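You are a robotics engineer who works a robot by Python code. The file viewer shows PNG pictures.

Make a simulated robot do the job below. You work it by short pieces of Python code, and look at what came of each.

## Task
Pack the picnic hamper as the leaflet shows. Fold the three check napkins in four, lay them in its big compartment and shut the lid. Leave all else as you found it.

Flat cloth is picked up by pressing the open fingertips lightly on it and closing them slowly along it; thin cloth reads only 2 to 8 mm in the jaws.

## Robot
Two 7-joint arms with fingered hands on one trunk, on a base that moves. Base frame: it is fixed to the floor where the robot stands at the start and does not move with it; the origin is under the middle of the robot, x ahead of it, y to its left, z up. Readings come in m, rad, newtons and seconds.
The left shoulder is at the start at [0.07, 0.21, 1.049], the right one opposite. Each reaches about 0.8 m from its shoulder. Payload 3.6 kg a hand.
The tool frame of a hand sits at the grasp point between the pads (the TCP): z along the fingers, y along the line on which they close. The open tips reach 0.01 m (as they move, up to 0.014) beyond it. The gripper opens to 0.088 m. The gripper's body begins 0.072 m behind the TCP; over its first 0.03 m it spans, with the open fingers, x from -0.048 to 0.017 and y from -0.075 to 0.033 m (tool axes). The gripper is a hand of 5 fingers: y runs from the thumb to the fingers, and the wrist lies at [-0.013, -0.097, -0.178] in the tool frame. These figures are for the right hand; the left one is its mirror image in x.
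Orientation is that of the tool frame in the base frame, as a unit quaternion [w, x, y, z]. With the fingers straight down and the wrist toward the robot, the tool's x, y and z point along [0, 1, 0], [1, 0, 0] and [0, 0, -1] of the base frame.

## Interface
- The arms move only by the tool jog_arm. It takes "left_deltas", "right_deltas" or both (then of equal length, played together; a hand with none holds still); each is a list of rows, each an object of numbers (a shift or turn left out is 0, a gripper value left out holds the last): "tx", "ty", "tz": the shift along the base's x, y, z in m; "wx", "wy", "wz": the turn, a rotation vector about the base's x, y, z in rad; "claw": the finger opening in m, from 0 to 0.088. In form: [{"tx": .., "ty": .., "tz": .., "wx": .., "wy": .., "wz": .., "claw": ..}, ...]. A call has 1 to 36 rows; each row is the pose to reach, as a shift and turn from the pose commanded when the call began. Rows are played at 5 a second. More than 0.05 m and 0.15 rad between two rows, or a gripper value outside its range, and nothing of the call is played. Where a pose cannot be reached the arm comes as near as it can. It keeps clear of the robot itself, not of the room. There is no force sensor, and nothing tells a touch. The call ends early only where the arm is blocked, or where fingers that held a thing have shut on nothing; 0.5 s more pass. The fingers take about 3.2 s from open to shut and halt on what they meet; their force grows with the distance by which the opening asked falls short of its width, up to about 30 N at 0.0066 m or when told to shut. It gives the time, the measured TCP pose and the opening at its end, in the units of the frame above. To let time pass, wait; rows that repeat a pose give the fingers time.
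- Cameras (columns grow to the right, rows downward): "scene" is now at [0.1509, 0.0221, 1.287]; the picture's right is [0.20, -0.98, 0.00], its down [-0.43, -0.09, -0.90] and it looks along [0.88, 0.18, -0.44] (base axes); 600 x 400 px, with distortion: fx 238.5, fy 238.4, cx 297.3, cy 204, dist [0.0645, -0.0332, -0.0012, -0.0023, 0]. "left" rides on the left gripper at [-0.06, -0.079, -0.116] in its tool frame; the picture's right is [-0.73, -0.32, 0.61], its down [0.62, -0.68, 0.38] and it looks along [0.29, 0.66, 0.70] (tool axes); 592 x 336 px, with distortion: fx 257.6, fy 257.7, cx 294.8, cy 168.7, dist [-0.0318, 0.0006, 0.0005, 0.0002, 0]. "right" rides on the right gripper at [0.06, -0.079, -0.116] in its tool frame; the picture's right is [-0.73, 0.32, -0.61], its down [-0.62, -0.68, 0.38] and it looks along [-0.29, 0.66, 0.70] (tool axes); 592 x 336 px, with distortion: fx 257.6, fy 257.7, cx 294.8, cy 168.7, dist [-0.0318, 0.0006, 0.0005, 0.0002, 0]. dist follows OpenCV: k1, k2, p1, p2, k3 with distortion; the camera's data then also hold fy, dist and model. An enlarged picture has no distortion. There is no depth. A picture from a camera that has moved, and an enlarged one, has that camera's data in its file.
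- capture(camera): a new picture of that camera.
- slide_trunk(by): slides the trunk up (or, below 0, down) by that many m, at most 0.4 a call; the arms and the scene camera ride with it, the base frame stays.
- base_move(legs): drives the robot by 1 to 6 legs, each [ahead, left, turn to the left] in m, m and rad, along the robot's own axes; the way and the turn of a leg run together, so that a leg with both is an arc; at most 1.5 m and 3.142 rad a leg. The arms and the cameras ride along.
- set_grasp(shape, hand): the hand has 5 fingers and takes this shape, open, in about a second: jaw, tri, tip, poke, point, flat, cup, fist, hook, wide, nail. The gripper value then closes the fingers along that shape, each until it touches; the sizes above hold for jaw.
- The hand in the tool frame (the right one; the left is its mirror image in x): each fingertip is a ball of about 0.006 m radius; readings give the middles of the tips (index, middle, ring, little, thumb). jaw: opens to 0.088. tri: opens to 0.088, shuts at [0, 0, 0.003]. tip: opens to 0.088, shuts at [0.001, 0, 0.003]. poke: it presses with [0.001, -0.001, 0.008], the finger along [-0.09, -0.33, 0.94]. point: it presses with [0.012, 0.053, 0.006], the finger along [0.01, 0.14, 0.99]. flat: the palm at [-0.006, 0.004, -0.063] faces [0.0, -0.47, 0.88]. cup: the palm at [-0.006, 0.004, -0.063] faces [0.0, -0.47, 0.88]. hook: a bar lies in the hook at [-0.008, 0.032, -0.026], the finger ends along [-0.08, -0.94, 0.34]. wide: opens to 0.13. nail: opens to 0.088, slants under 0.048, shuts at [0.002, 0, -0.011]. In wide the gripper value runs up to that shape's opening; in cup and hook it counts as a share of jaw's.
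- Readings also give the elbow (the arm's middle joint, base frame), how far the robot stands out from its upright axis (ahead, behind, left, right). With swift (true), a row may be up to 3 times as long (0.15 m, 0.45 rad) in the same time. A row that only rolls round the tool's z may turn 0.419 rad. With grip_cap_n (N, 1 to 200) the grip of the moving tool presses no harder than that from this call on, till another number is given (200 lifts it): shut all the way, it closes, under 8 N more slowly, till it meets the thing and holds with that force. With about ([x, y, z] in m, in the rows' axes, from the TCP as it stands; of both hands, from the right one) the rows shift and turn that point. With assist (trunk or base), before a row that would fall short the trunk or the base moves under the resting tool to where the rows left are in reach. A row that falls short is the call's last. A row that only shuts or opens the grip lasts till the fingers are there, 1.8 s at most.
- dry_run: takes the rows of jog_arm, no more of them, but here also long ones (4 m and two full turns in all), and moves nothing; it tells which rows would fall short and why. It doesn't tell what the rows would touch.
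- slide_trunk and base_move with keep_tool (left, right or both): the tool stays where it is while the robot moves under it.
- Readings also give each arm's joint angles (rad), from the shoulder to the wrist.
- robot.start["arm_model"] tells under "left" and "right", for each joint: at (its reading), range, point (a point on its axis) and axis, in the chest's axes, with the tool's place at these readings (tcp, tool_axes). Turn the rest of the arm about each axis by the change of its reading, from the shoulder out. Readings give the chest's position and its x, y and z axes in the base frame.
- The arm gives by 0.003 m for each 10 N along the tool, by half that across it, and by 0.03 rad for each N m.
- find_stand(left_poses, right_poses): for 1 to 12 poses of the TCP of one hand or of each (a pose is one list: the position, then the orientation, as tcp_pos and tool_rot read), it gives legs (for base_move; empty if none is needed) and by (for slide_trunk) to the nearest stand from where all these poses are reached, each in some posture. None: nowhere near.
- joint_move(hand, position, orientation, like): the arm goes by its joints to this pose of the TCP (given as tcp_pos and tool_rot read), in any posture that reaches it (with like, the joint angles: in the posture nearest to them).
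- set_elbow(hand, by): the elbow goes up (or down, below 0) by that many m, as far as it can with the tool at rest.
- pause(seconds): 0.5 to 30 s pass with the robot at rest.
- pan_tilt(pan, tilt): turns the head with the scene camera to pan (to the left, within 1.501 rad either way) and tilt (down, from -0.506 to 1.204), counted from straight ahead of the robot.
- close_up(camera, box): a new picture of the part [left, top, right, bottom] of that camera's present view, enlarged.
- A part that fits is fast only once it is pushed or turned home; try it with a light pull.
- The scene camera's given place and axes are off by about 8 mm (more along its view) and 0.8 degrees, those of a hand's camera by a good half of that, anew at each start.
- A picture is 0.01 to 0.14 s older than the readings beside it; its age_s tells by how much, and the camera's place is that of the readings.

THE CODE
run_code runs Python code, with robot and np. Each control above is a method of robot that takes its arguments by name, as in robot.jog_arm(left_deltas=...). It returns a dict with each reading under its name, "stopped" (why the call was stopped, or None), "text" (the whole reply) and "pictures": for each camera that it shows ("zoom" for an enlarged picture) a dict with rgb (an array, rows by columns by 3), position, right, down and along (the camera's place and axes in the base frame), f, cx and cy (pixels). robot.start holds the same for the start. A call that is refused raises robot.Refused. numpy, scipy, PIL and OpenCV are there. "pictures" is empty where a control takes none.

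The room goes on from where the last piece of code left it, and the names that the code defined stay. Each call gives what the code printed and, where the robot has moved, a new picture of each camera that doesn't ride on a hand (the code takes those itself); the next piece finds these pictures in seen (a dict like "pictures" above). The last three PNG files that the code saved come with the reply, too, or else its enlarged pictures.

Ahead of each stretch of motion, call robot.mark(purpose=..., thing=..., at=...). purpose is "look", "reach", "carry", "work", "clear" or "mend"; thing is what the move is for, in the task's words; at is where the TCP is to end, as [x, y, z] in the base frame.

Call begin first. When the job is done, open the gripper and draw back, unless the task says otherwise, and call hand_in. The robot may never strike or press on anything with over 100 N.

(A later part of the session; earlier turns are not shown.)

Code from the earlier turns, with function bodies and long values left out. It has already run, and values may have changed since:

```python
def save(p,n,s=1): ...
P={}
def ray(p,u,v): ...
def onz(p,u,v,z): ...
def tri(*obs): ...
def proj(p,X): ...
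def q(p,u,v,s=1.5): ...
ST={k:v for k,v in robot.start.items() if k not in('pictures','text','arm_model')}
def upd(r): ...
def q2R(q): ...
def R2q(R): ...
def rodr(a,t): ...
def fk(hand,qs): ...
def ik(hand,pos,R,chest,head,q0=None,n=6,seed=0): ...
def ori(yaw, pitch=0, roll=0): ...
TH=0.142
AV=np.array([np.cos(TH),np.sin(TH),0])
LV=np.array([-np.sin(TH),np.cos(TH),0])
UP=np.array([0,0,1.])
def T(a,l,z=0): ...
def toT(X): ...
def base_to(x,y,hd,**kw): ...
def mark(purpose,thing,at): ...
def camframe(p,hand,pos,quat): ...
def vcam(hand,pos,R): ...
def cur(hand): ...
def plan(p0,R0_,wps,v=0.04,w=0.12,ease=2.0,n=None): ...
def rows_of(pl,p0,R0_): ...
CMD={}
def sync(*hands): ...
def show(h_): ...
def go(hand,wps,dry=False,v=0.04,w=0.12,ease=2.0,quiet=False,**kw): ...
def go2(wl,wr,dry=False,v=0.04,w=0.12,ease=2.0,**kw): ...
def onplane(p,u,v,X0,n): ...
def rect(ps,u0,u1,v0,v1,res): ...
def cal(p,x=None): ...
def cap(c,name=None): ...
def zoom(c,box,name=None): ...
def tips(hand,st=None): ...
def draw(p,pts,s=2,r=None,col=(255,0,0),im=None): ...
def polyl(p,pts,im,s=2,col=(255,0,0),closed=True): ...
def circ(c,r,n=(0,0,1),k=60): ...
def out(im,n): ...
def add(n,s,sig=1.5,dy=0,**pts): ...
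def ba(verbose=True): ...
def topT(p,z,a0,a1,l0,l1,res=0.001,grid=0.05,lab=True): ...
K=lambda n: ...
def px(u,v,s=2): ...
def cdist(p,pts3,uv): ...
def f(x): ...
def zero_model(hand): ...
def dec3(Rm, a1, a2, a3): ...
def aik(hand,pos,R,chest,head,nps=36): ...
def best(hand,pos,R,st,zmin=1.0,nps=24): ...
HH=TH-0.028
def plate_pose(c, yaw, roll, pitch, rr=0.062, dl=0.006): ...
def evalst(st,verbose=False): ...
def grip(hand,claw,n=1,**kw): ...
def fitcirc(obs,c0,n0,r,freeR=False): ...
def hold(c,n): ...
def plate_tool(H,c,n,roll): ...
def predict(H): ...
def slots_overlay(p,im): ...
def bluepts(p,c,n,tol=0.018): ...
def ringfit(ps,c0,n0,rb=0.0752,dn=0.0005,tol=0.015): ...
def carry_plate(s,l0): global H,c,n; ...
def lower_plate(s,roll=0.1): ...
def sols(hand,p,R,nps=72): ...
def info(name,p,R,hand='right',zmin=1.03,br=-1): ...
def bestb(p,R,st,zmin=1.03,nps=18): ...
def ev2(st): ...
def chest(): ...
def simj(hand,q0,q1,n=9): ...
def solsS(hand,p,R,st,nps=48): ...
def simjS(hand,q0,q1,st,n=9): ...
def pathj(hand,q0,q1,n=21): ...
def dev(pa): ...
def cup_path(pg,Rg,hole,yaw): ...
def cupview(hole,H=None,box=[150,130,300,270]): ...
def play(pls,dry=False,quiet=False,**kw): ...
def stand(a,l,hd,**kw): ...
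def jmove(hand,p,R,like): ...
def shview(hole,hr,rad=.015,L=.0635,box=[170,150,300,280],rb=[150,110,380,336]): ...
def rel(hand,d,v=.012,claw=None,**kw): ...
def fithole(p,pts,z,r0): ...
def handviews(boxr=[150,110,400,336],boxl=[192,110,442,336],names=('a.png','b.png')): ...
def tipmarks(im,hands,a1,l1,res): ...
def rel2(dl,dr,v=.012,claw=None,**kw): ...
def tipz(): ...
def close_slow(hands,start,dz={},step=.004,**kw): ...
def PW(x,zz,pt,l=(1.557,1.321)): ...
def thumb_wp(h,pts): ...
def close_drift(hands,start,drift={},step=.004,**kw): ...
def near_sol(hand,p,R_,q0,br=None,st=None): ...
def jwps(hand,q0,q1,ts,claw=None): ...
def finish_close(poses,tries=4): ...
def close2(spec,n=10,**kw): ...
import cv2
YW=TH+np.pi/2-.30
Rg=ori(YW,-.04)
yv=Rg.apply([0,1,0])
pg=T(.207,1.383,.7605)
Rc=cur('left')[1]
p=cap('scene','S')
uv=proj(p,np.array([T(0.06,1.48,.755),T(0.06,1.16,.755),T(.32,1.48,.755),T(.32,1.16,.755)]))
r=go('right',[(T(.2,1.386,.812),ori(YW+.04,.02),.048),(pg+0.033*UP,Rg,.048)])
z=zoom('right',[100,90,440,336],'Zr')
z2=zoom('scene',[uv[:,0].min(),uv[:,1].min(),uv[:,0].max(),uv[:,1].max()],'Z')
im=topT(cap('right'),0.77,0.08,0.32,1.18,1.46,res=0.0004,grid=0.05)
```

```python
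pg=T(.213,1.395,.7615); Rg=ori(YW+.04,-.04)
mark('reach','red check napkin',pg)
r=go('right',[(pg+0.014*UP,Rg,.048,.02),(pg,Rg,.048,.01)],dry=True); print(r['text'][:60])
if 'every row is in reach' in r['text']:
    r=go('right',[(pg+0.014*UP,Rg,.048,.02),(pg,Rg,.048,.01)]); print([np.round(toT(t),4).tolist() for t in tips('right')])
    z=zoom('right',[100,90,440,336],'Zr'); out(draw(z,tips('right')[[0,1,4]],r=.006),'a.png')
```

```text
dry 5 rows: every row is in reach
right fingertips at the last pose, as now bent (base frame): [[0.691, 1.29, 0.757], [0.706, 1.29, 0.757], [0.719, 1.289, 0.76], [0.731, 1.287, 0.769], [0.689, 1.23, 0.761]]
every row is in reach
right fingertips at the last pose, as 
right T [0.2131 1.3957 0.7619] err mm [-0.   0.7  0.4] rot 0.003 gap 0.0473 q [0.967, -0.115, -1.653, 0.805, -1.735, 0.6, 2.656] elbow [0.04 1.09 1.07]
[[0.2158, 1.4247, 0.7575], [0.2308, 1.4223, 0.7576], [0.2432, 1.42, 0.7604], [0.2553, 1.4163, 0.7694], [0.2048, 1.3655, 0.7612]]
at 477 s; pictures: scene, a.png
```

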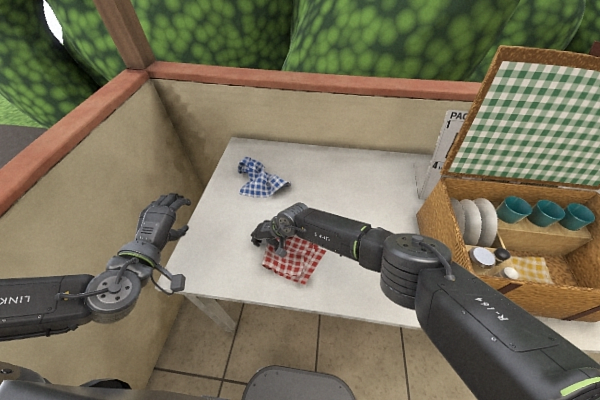

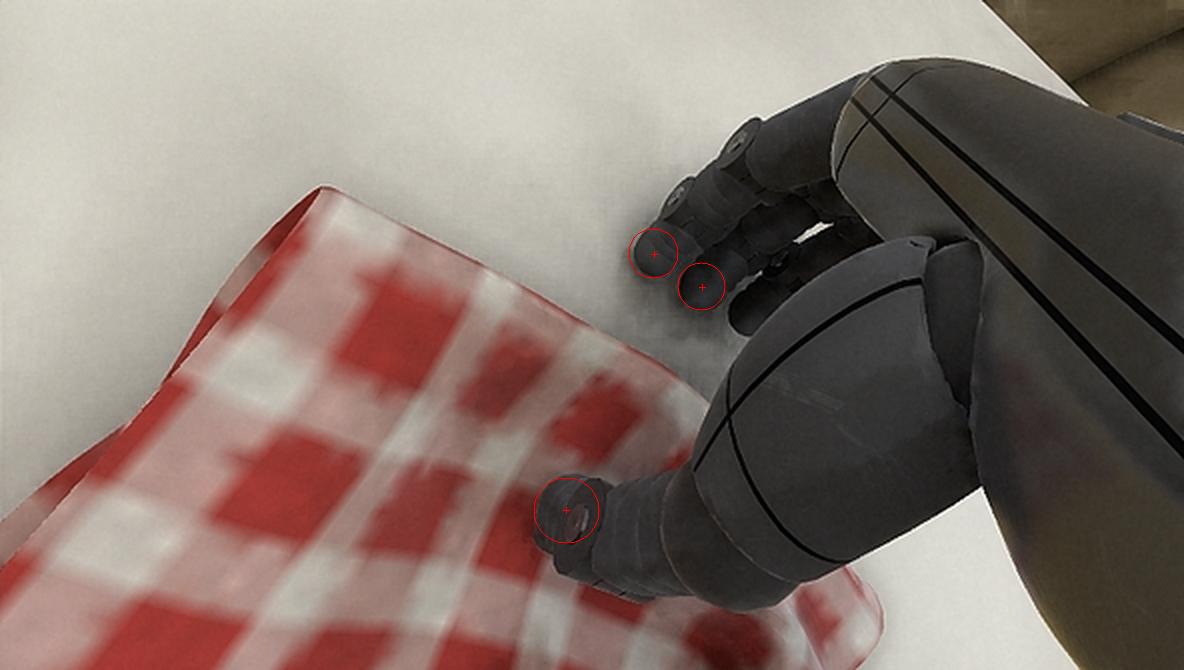

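```python
CMD['right']=(CMD['right'][0]-0.0005*UP,CMD['right'][1])+tuple(CMD['right'][2:]) if False else CMD['right']
p_,R_=CMD['right'][:2]; start=.048
cs=list(np.linspace(start,0.004,11)[1:])+[0.003]*4
rows=[(p_-(start-c)/2*R_.apply([0,1,0])*0.95+UP*(-0.0008*min(1,(k+1)/2)-0.04*0.95*(start-c)/2),R_,float(c) if c>0.0118 else 0.0) for k,c in enumerate(cs)]
print([np.round(toT(x[0]),4).tolist() for x in rows[::3]])
r=play({'right':rows},grip_cap_n=8); print(r['stopped'],ST['right_finger_gap'],[np.round(toT(t),4).tolist() for t in tips('right')])
z=zoom('right',[100,90,440,336],'Zr'); out(draw(z,tips('right')[[0,1,4]],r=.006),'a.png')
z2=zoom('scene',[uv[:,0].min(),uv[:,1].min(),uv[:,0].max(),uv[:,1].max()],'Z'); out(cv2.resize(z2['rgb'],None,fx=1.7,fy=1.7,interpolation=cv2.INTER_CUBIC),'b.png')
```

```text
[[0.2125, 1.393, 0.7611], [0.2109, 1.3869, 0.7607], [0.2092, 1.3809, 0.7607], [0.2076, 1.3748, 0.7607], [0.2075, 1.3744, 0.7607]]
right T [0.2075 1.3746 0.7611] err mm [-0.   0.2  0.4] rot 0.002 gap 0.0065 q [0.956, -0.021, -1.641, 0.937, -1.815, 0.607, 2.726] elbow [0.04 1.07 1.07]
None 0.0065 [[0.2054, 1.3833, 0.7583], [0.2185, 1.3802, 0.7586], [0.2306, 1.3729, 0.7607], [0.2441, 1.3728, 0.7697], [0.2066, 1.3718, 0.7611]]
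at 480 s; pictures: scene, a.png, b.png
```

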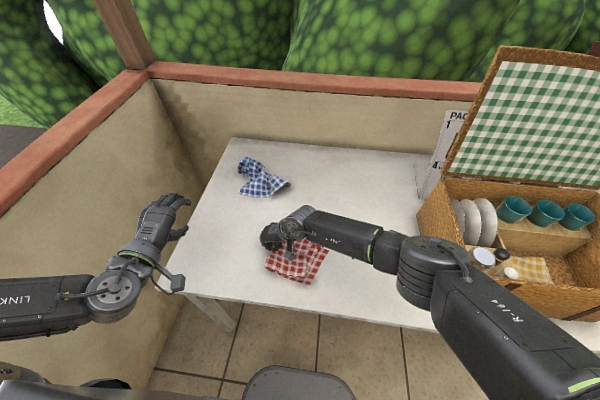

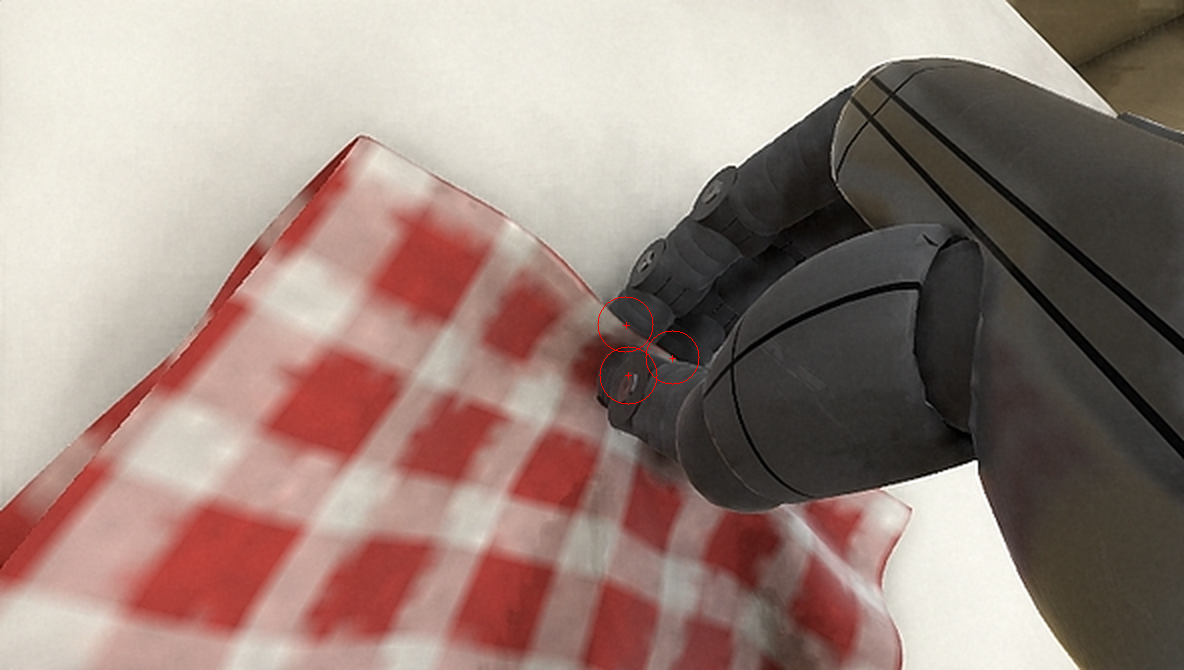

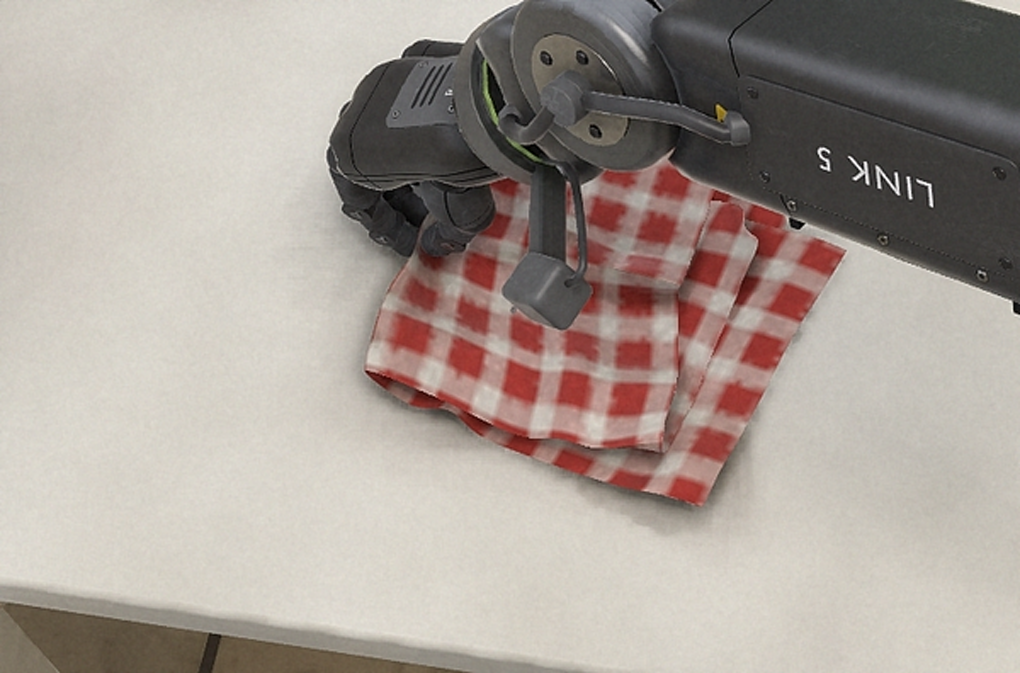

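```python
mark('carry','red check napkin',T(.19,1.30,.90))
wp=[(T(.205,1.368,.79),None,None,.015),(T(.197,1.338,.845),ori(YW+.1,-.02),None,.025)]
r=go('right',wp,dry=True); print(r['text'][:40])
if 'every row is in reach' in r['text']:
    r=go('right',wp); print(r['stopped'],ST['right_finger_gap'])
pr=cap('right'); save(pr,'a.png',2)
z2=zoom('scene',[uv[:,0].min(),uv[:,1].min(),uv[:,0].max(),uv[:,1].max()],'Z'); out(cv2.resize(z2['rgb'],None,fx=1.7,fy=1.7,interpolation=cv2.INTER_CUBIC),'b.png')
save(cap('left'),'c.png',2)
```

```text
dry 7 rows: every row is in reach
right fingertips at the last pose, as now bent (base frame): [[0.68, 1.211, 0.842], [0.694, 1.21, 0.843], [0.708, 1.206, 0.845], [0.72, 1.208, 0.855], [0.684, 1.2, 0.845]]
every row is in reach
right fingertips a
right T [0.1966 1.3386 0.8453] err mm [-0.5  0.6  0.3] rot 0.004 gap 0.0051 q [1.093, 0.222, -1.613, 1.386, -1.869, 0.738, 2.897] elbow [0.06 0.99 1.1 ]
None 0.0051
at 482 s; pictures: scene, a.png, b.png, c.png
```

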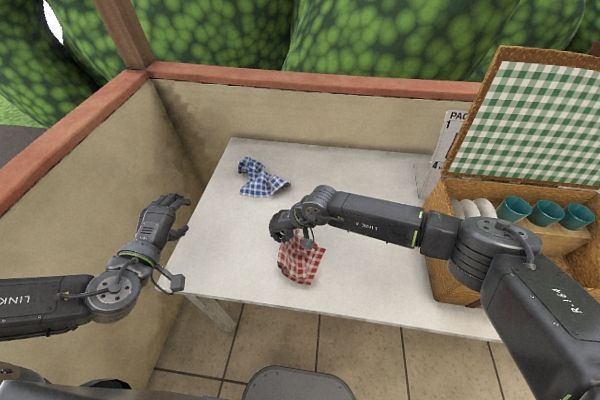

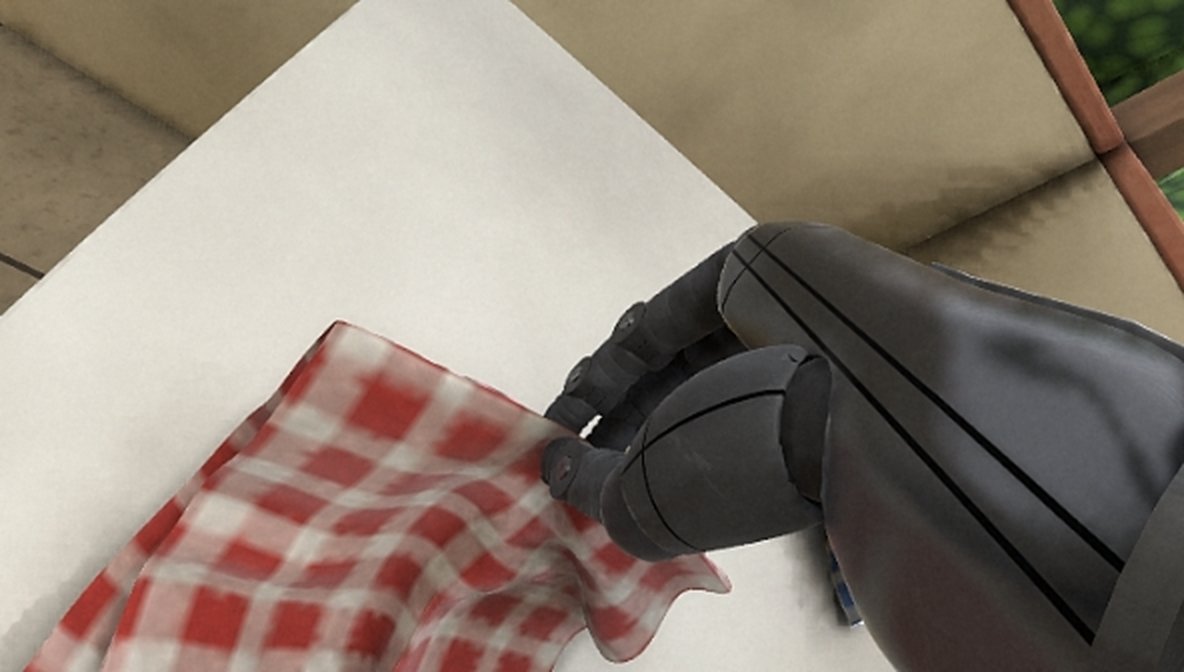

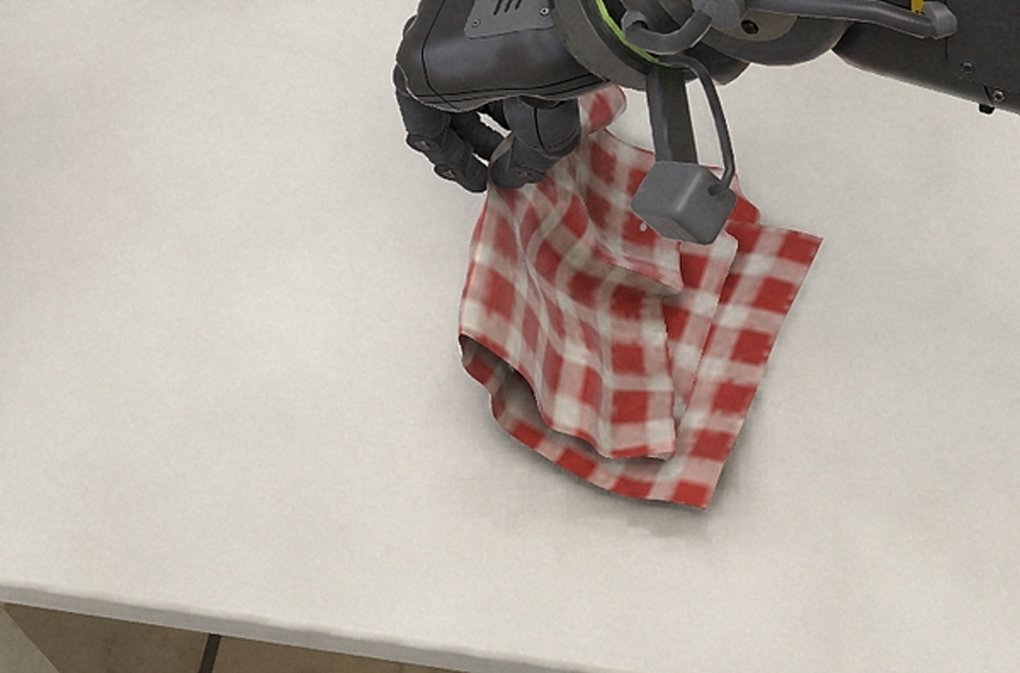

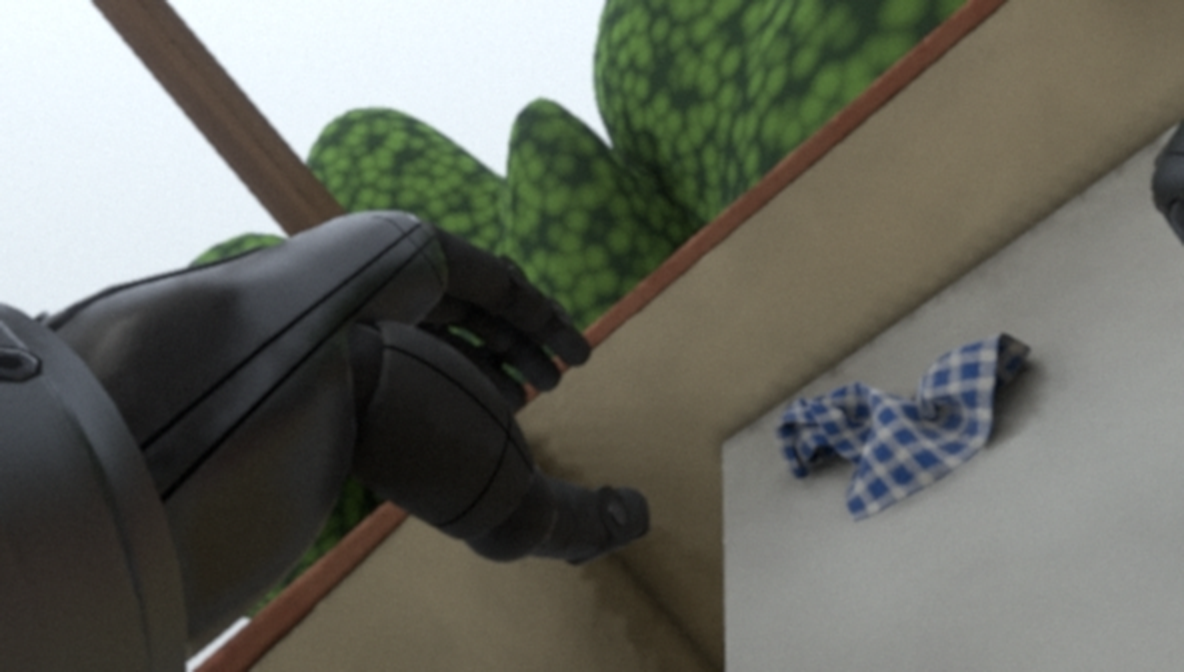

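```python
mark('carry','red check napkin',T(.195,1.25,.97))
wp=[(T(.19,1.29,.89),ori(YW+.2,0),None,.025),(T(.19,1.24,.97),ori(HH+np.pi/2+.0,0,.05),None,.03)]
r=go('right',wp,dry=True); print(r['text'][:40])
if 'every row is in reach' in r['text']:
    r=go('right',wp); print(r['stopped'],ST['right_finger_gap'])
pr=cap('right'); save(pr,'a.png',2)
p=cap('scene'); c=proj(p,np.array([T(.19,1.24,.90)]))[0]
z2=zoom('scene',[c[0]-55,c[1]-45,c[0]+55,c[1]+45],'Z'); out(cv2.resize(z2['rgb'],None,fx=1.7,fy=1.7,interpolation=cv2.INTER_CUBIC),'b.png')
```

```text
dry 8 rows: every row is in reach
right fingertips at the last pose, as now bent (base frame): [[0.686, 1.112, 0.967], [0.7, 1.113, 0.967], [0.714, 1.111, 0.969], [0.727, 1.114, 0.978], [0.692, 1.102, 0.969]]
every row is in reach
right fingertips a
right T [0.1904 1.2403 0.9705] err mm [0.3 0.4 0.5] rot 0.002 gap 0.0051 q [1.272, 0.557, -1.48, 1.703, -1.484, 0.976, 2.62] elbow [0.05 0.89 1.17]
None 0.0051
at 486 s; pictures: scene, a.png, b.png
```

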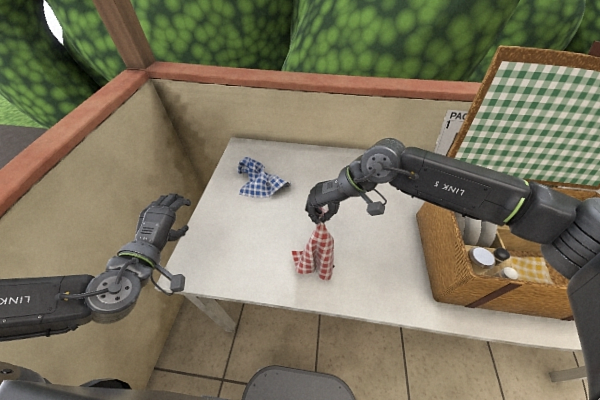

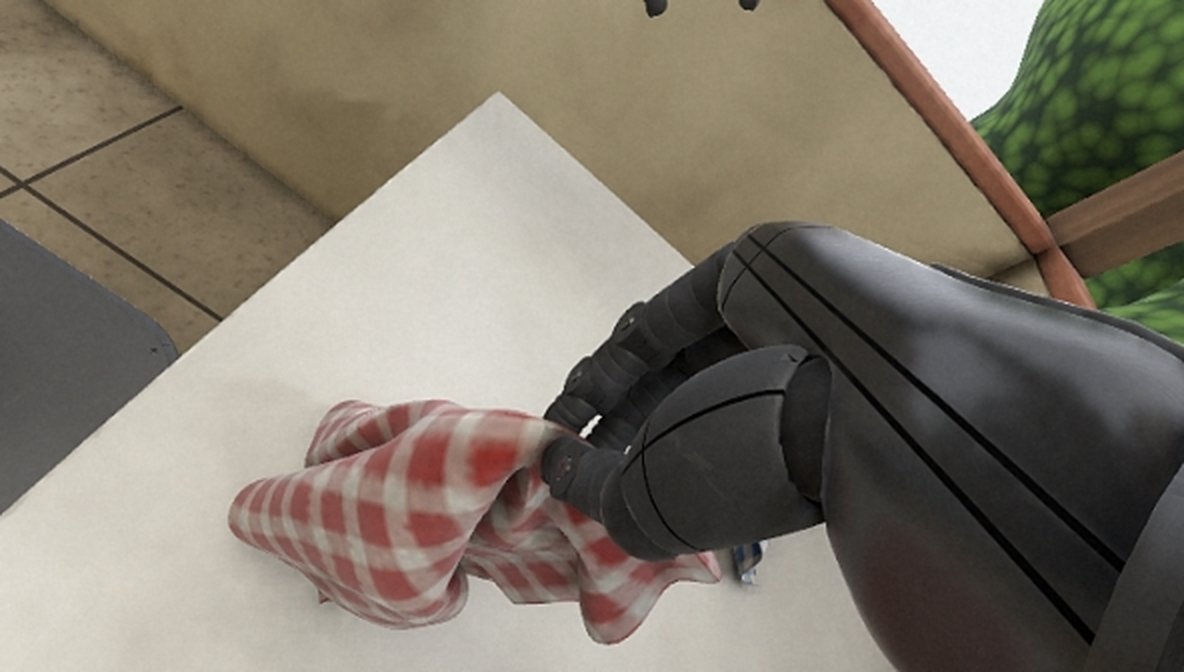

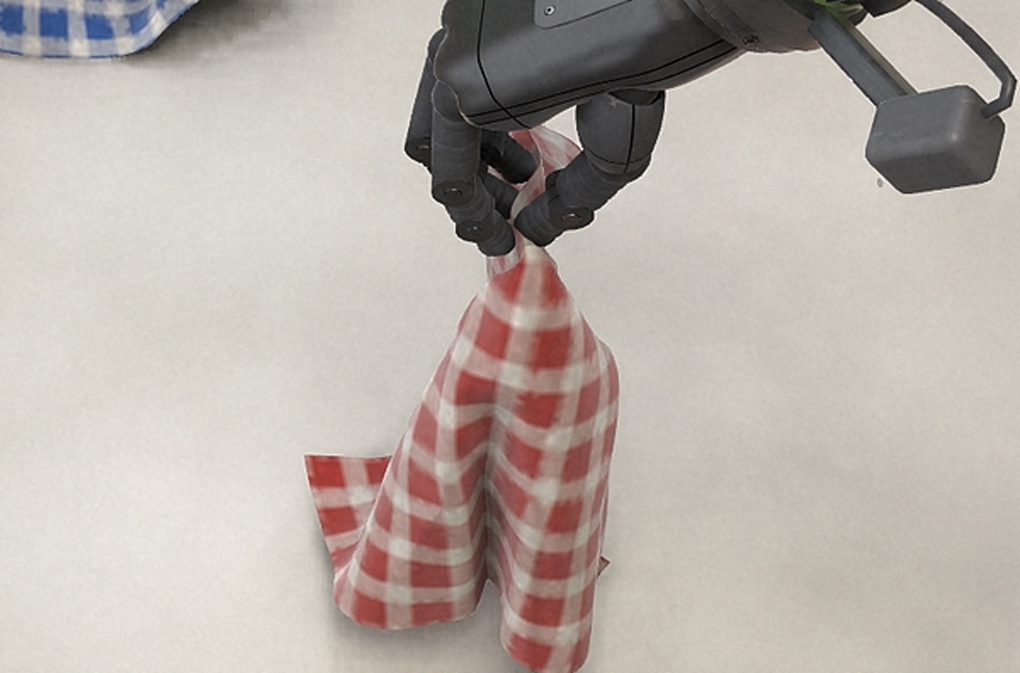

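```python
ks=list(P.keys()); print(len(ks))
for k in ks[-75:]:
    st=P[k].get('st',{})
    try: print(k,P[k].get('cam'),round(st.get('time',st.get('t',0)),0) if isinstance(st.get('time',st.get('t',0)),(int,float)) else '',np.round(toT(np.array(st['right_tcp_pos'])),4),st['right_finger_gap'])
    except Exception as e: print(k,e,list(st.keys())[:12]); break
```

```text
222
l25 left 357.0 [0.2058 0.5544 1.1248] 0.0048
z26 scene 362.0 [0.1973 0.5375 0.9154] 0.0048
r26 right 362.0 [0.1973 0.5375 0.9154] 0.0048
z27 scene 365.0 [0.1975 0.6461 0.8401] 0.0048
r27 right 365.0 [0.1975 0.6461 0.8401] 0.0048
r28 right 368.0 [0.1977 0.7011 0.7849] 0.0048
z28 scene 368.0 [0.1977 0.7011 0.7849] 0.0048
r29 right 372.0 [0.1977 0.6655 1.0204] 0.0445
z29 scene 372.0 [0.1977 0.6655 1.0204] 0.0445
z30 scene 375.0 [0.1939 1.1055 1.0201] 0.0445
s30 scene 375.0 [0.1939 1.1055 1.0201] 0.0445
s31 scene 380.0 [0.2165 1.0103 0.8204] 0.0445
l31 left 380.0 [0.2165 1.0103 0.8204] 0.0445
l32 left 385.0 [0.2165 1.0114 0.7609] 0.0377
r32 right 385.0 [0.2165 1.0114 0.7609] 0.0377
z32 scene 385.0 [0.2165 1.0114 0.7609] 0.0377
z33 scene 388.0 [0.2165 1.0127 0.7612] 0.0
l34 left 390.0 [0.2169 1.0143 0.7895] 0.0
r34 right 390.0 [0.2169 1.0143 0.7895] 0.0
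z34 scene 390.0 [0.2169 1.0143 0.7895] 0.0
l35 left 393.0 [0.3132 1.1632 0.9244] 0.0
r35 right 393.0 [0.3132 1.1632 0.9244] 0.0
z35 scene 393.0 [0.3132 1.1632 0.9244] 0.0
l36 left 398.0 [0.1234 1.1628 0.7765] 0.0
r36 right 398.0 [0.1234 1.1628 0.7765] 0.0
z36 scene 398.0 [0.1234 1.1628 0.7765] 0.0
z37 scene 400.0 [0.1294 1.1628 0.8094] 0.0357
r37 right 400.0 [0.1294 1.1628 0.8094] 0.0357
z38 scene 405.0 [0.168  1.2514 0.8093] 0.0541
r38 right 405.0 [0.168  1.2514 0.8093] 0.0541
zr39 right 412.0 [0.1657 1.2517 0.7606] 0.0068
z39 scene 412.0 [0.1657 1.2517 0.7606] 0.0068
r40 right 414.0 [0.1663 1.2514 0.8192] 0.0048
z40 scene 414.0 [0.1663 1.2514 0.8192] 0.0048
l40 left 414.0 [0.1663 1.2514 0.8192] 0.0048
r41 right 419.0 [0.1785 1.2511 0.8056] 0.0578
z41 scene 419.0 [0.1785 1.2511 0.8056] 0.0578
l42 left 422.0 [0.1158 1.1506 0.7945] 0.0445
r42 right 422.0 [0.1158 1.1506 0.7945] 0.0445
z42 scene 422.0 [0.1158 1.1506 0.7945] 0.0445
l43 left 430.0 [0.2931 1.1613 0.9247] 0.0065
r43 right 430.0 [0.2931 1.1613 0.9247] 0.0065
z43 scene 430.0 [0.2931 1.1613 0.9247] 0.0065
l44 left 436.0 [0.118  1.1601 0.7765] 0.0065
r44 right 436.0 [0.118  1.1601 0.7765] 0.0065
z44 scene 436.0 [0.118  1.1601 0.7765] 0.0065
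z45 scene 441.0 [0.166  1.2655 0.809 ] 0.0632
r45 right 441.0 [0.166  1.2655 0.809 ] 0.0632
z45b scene 441.0 [0.166  1.2655 0.809 ] 0.0632
z45c scene 441.0 [0.166  1.2655 0.809 ] 0.0632
l45 left 441.0 [0.166  1.2655 0.809 ] 0.0632
zl45 left 441.0 [0.166  1.2655 0.809 ] 0.0632
zr46 right 447.0 [0.1664 1.2317 0.7605] 0.0092
z46 scene 447.0 [0.1664 1.2317 0.7605] 0.0092
r47 right 450.0 [0.166  1.2338 0.8094] 0.0048
z47 scene 450.0 [0.166  1.2338 0.8094] 0.0048
r48 right 453.0 [0.1682 1.2353 0.7874] 0.0449
z48 scene 453.0 [0.1682 1.2353 0.7874] 0.0449
r49 right 459.0 [0.1499 1.2349 0.7638] 0.0051
z49 scene 459.0 [0.1499 1.2349 0.7638] 0.0051
r50 right 461.0 [0.1499 1.2353 0.8144] 0.0017
z50 scene 461.0 [0.1499 1.2353 0.8144] 0.0017
r51 right 463.0 [0.1603 1.2348 0.9142] 0.0017
z51 scene 463.0 [0.1603 1.2348 0.9142] 0.0017
l51 left 463.0 [0.1603 1.2348 0.9142] 0.0017
z51b scene 463.0 [0.1603 1.2348 0.9142] 0.0017
zr51 right 463.0 [0.1603 1.2348 0.9142] 0.0017
r52 right 468.0 [0.1849 1.3459 0.7708] 0.0014
z52 scene 468.0 [0.1849 1.3459 0.7708] 0.0014
r53 right 472.0 [0.185  1.3899 0.831 ] 0.0578
z53 scene 472.0 [0.185  1.3899 0.831 ] 0.0578
S scene 474.0 [0.1847 1.389  0.8312] 0.0578
Rr right 472.0 [0.185  1.3899 0.831 ] 0.0578
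Z scene 484.0 [0.1904 1.2403 0.9705] 0.0051
Ll left 472.0 [0.185  1.3899 0.831 ] 0.0578
at 486 s; pictures: none, as the robot has not moved
```

```python
def mont(keys,fn,cols=3,W=560,H=380):
    ims=[]
    for k in keys:
        im=P[k]['rgb'];s=min(W/im.shape[1],H/im.shape[0]);im=cv2.resize(im,None,fx=s,fy=s,interpolation=cv2.INTER_AREA if s<1 else cv2.INTER_CUBIC)
        b=np.zeros((H,W,3),np.uint8);b[:im.shape[0],:im.shape[1]]=im[:H,:W];cv2.putText(b,k,(4,20),0,.7,(255,0,255),2);ims.append(b)
    while len(ims)%cols: ims.append(np.zeros((H,W,3),np.uint8))
    out(np.vstack([np.hstack(ims[i:i+cols]) for i in range(0,len(ims),cols)]),fn)
mont(['z38','zr39','z39','r40','z40','z41'],'a.png')
mont(['z45','zr46','z46','r47','z47','r48','z48','r49','z50'],'b.png')
for k in ks[-100:-75]:
    st=P[k]['st']; print(k,round(st.get('time',st.get('t',0))),np.round(toT(np.array(st['right_tcp_pos'])),4),st['right_finger_gap'])
```

```text
l16 322 [0.2864 1.3438 0.8737] 0.002
z16 322 [0.2864 1.3438 0.8737] 0.002
r17 325 [0.1626 1.3457 0.7875] 0.002
l17 325 [0.1626 1.3457 0.7875] 0.002
z17 325 [0.1626 1.3457 0.7875] 0.002
zl17 325 [0.1626 1.3457 0.7875] 0.002
zr17 325 [0.1626 1.3457 0.7875] 0.002
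r18 327 [0.1249 1.3442 0.7926] 0.0017
z18 327 [0.1249 1.3442 0.7926] 0.0017
r19 328 [0.1219 1.3491 0.7721] 0.0017
r20 330 [0.122  1.3491 0.807 ] 0.0275
z20 330 [0.122  1.3491 0.807 ] 0.0275
r21 335 [0.1827 1.4642 0.8115] 0.0571
z21 335 [0.1827 1.4642 0.8115] 0.0571
zr22 342 [0.1868 1.4653 0.7606] 0.0109
z22 342 [0.1868 1.4653 0.7606] 0.0109
r23 344 [0.1869 1.4647 0.83  ] 0.0048
z23 344 [0.1869 1.4647 0.83  ] 0.0048
l23 344 [0.1869 1.4647 0.83  ] 0.0048
r24 347 [0.1867 1.4653 0.9352] 0.0048
z24 347 [0.1867 1.4653 0.9352] 0.0048
l24 347 [0.1867 1.4653 0.9352] 0.0048
r25 357 [0.2058 0.5544 1.1248] 0.0048
s25 357 [0.2058 0.5544 1.1248] 0.0048
z25 357 [0.2058 0.5544 1.1248] 0.0048
at 486 s; pictures: a.png, b.png
```

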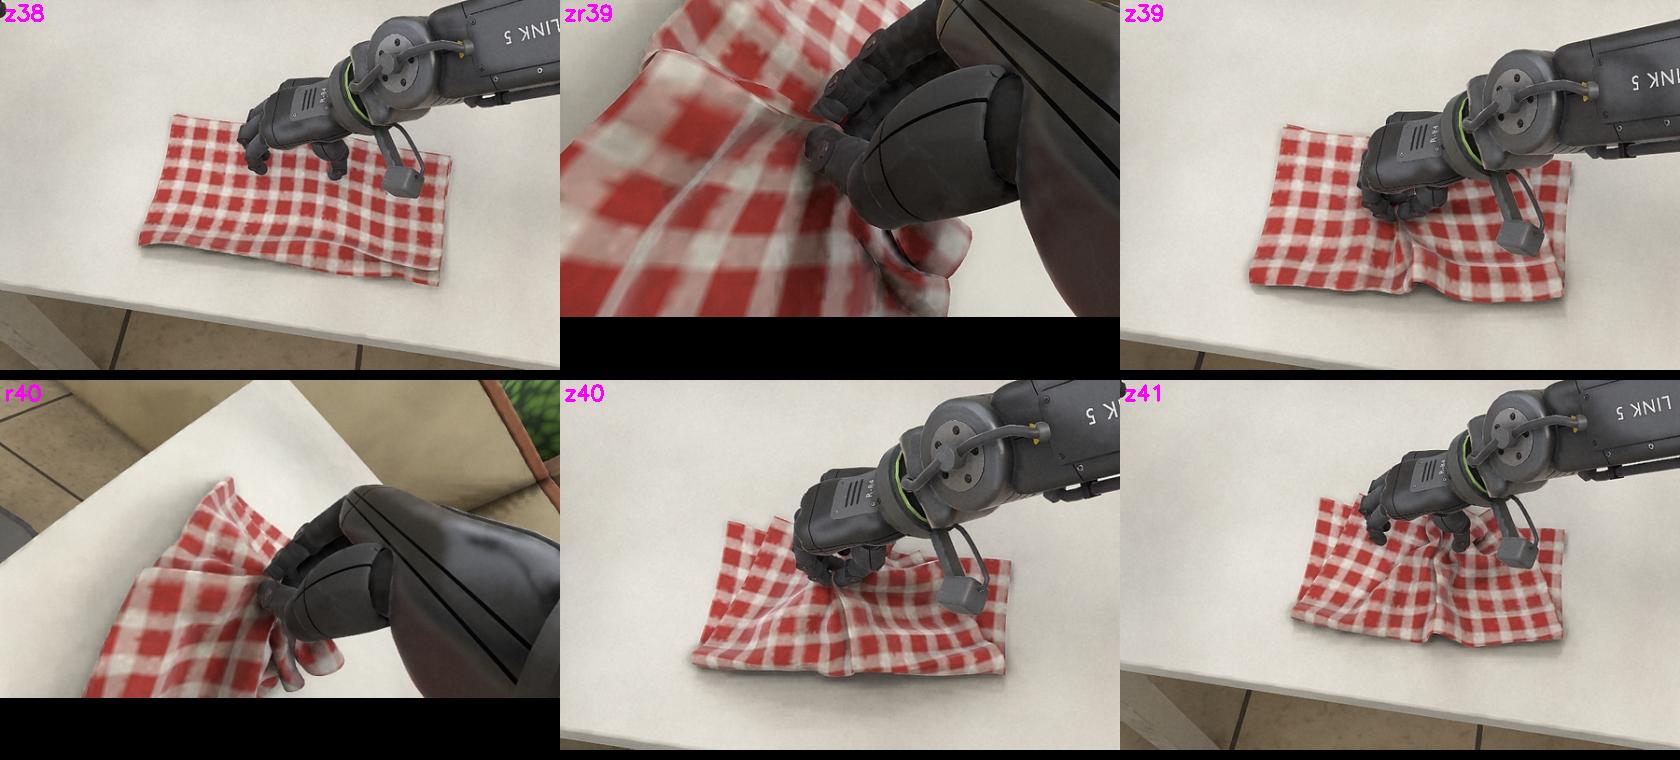

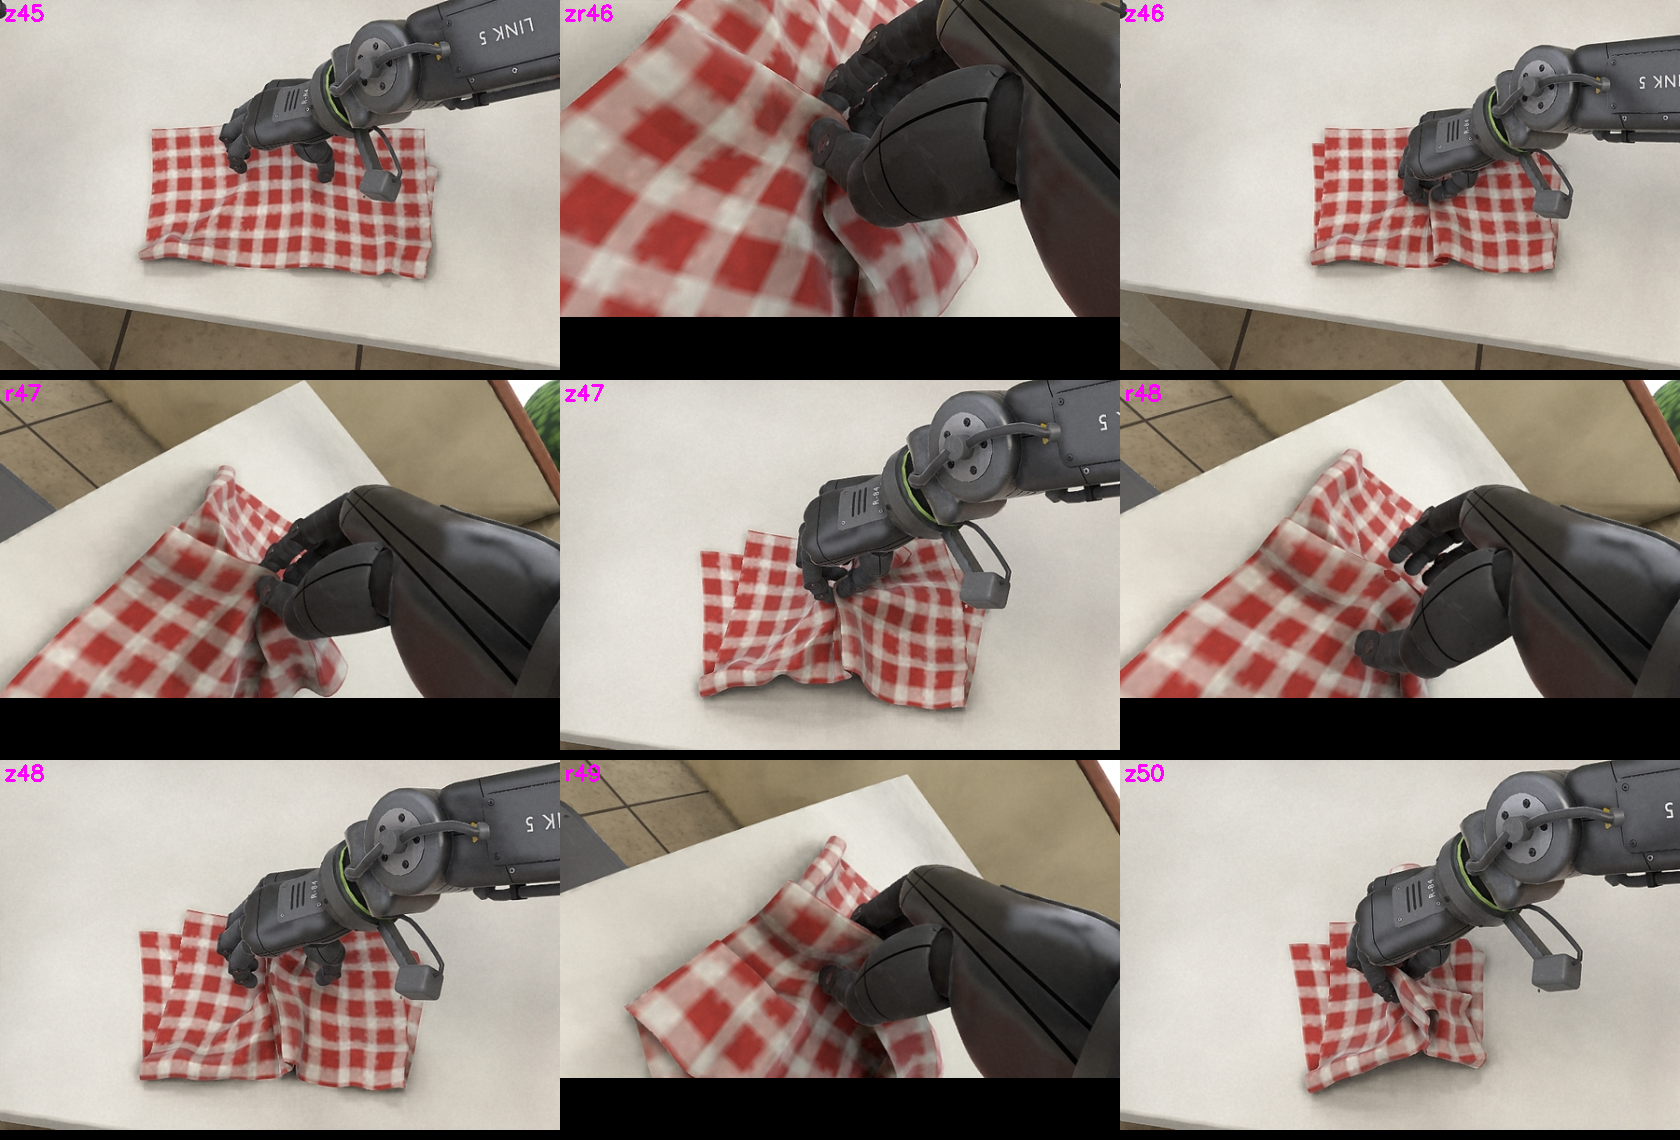

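```python
mont(['z21','zr22','z22','r23','z23','l23','r24','z24','z25'],'a.png')
mont(['r40','l40','z40','r51','z51','l51'],'b.png')
mont(['z26','r26','z27','r27','z28','r28','z29','r29'],'c.png')
```

```text
at 486 s; pictures: a.png, b.png, c.png
```

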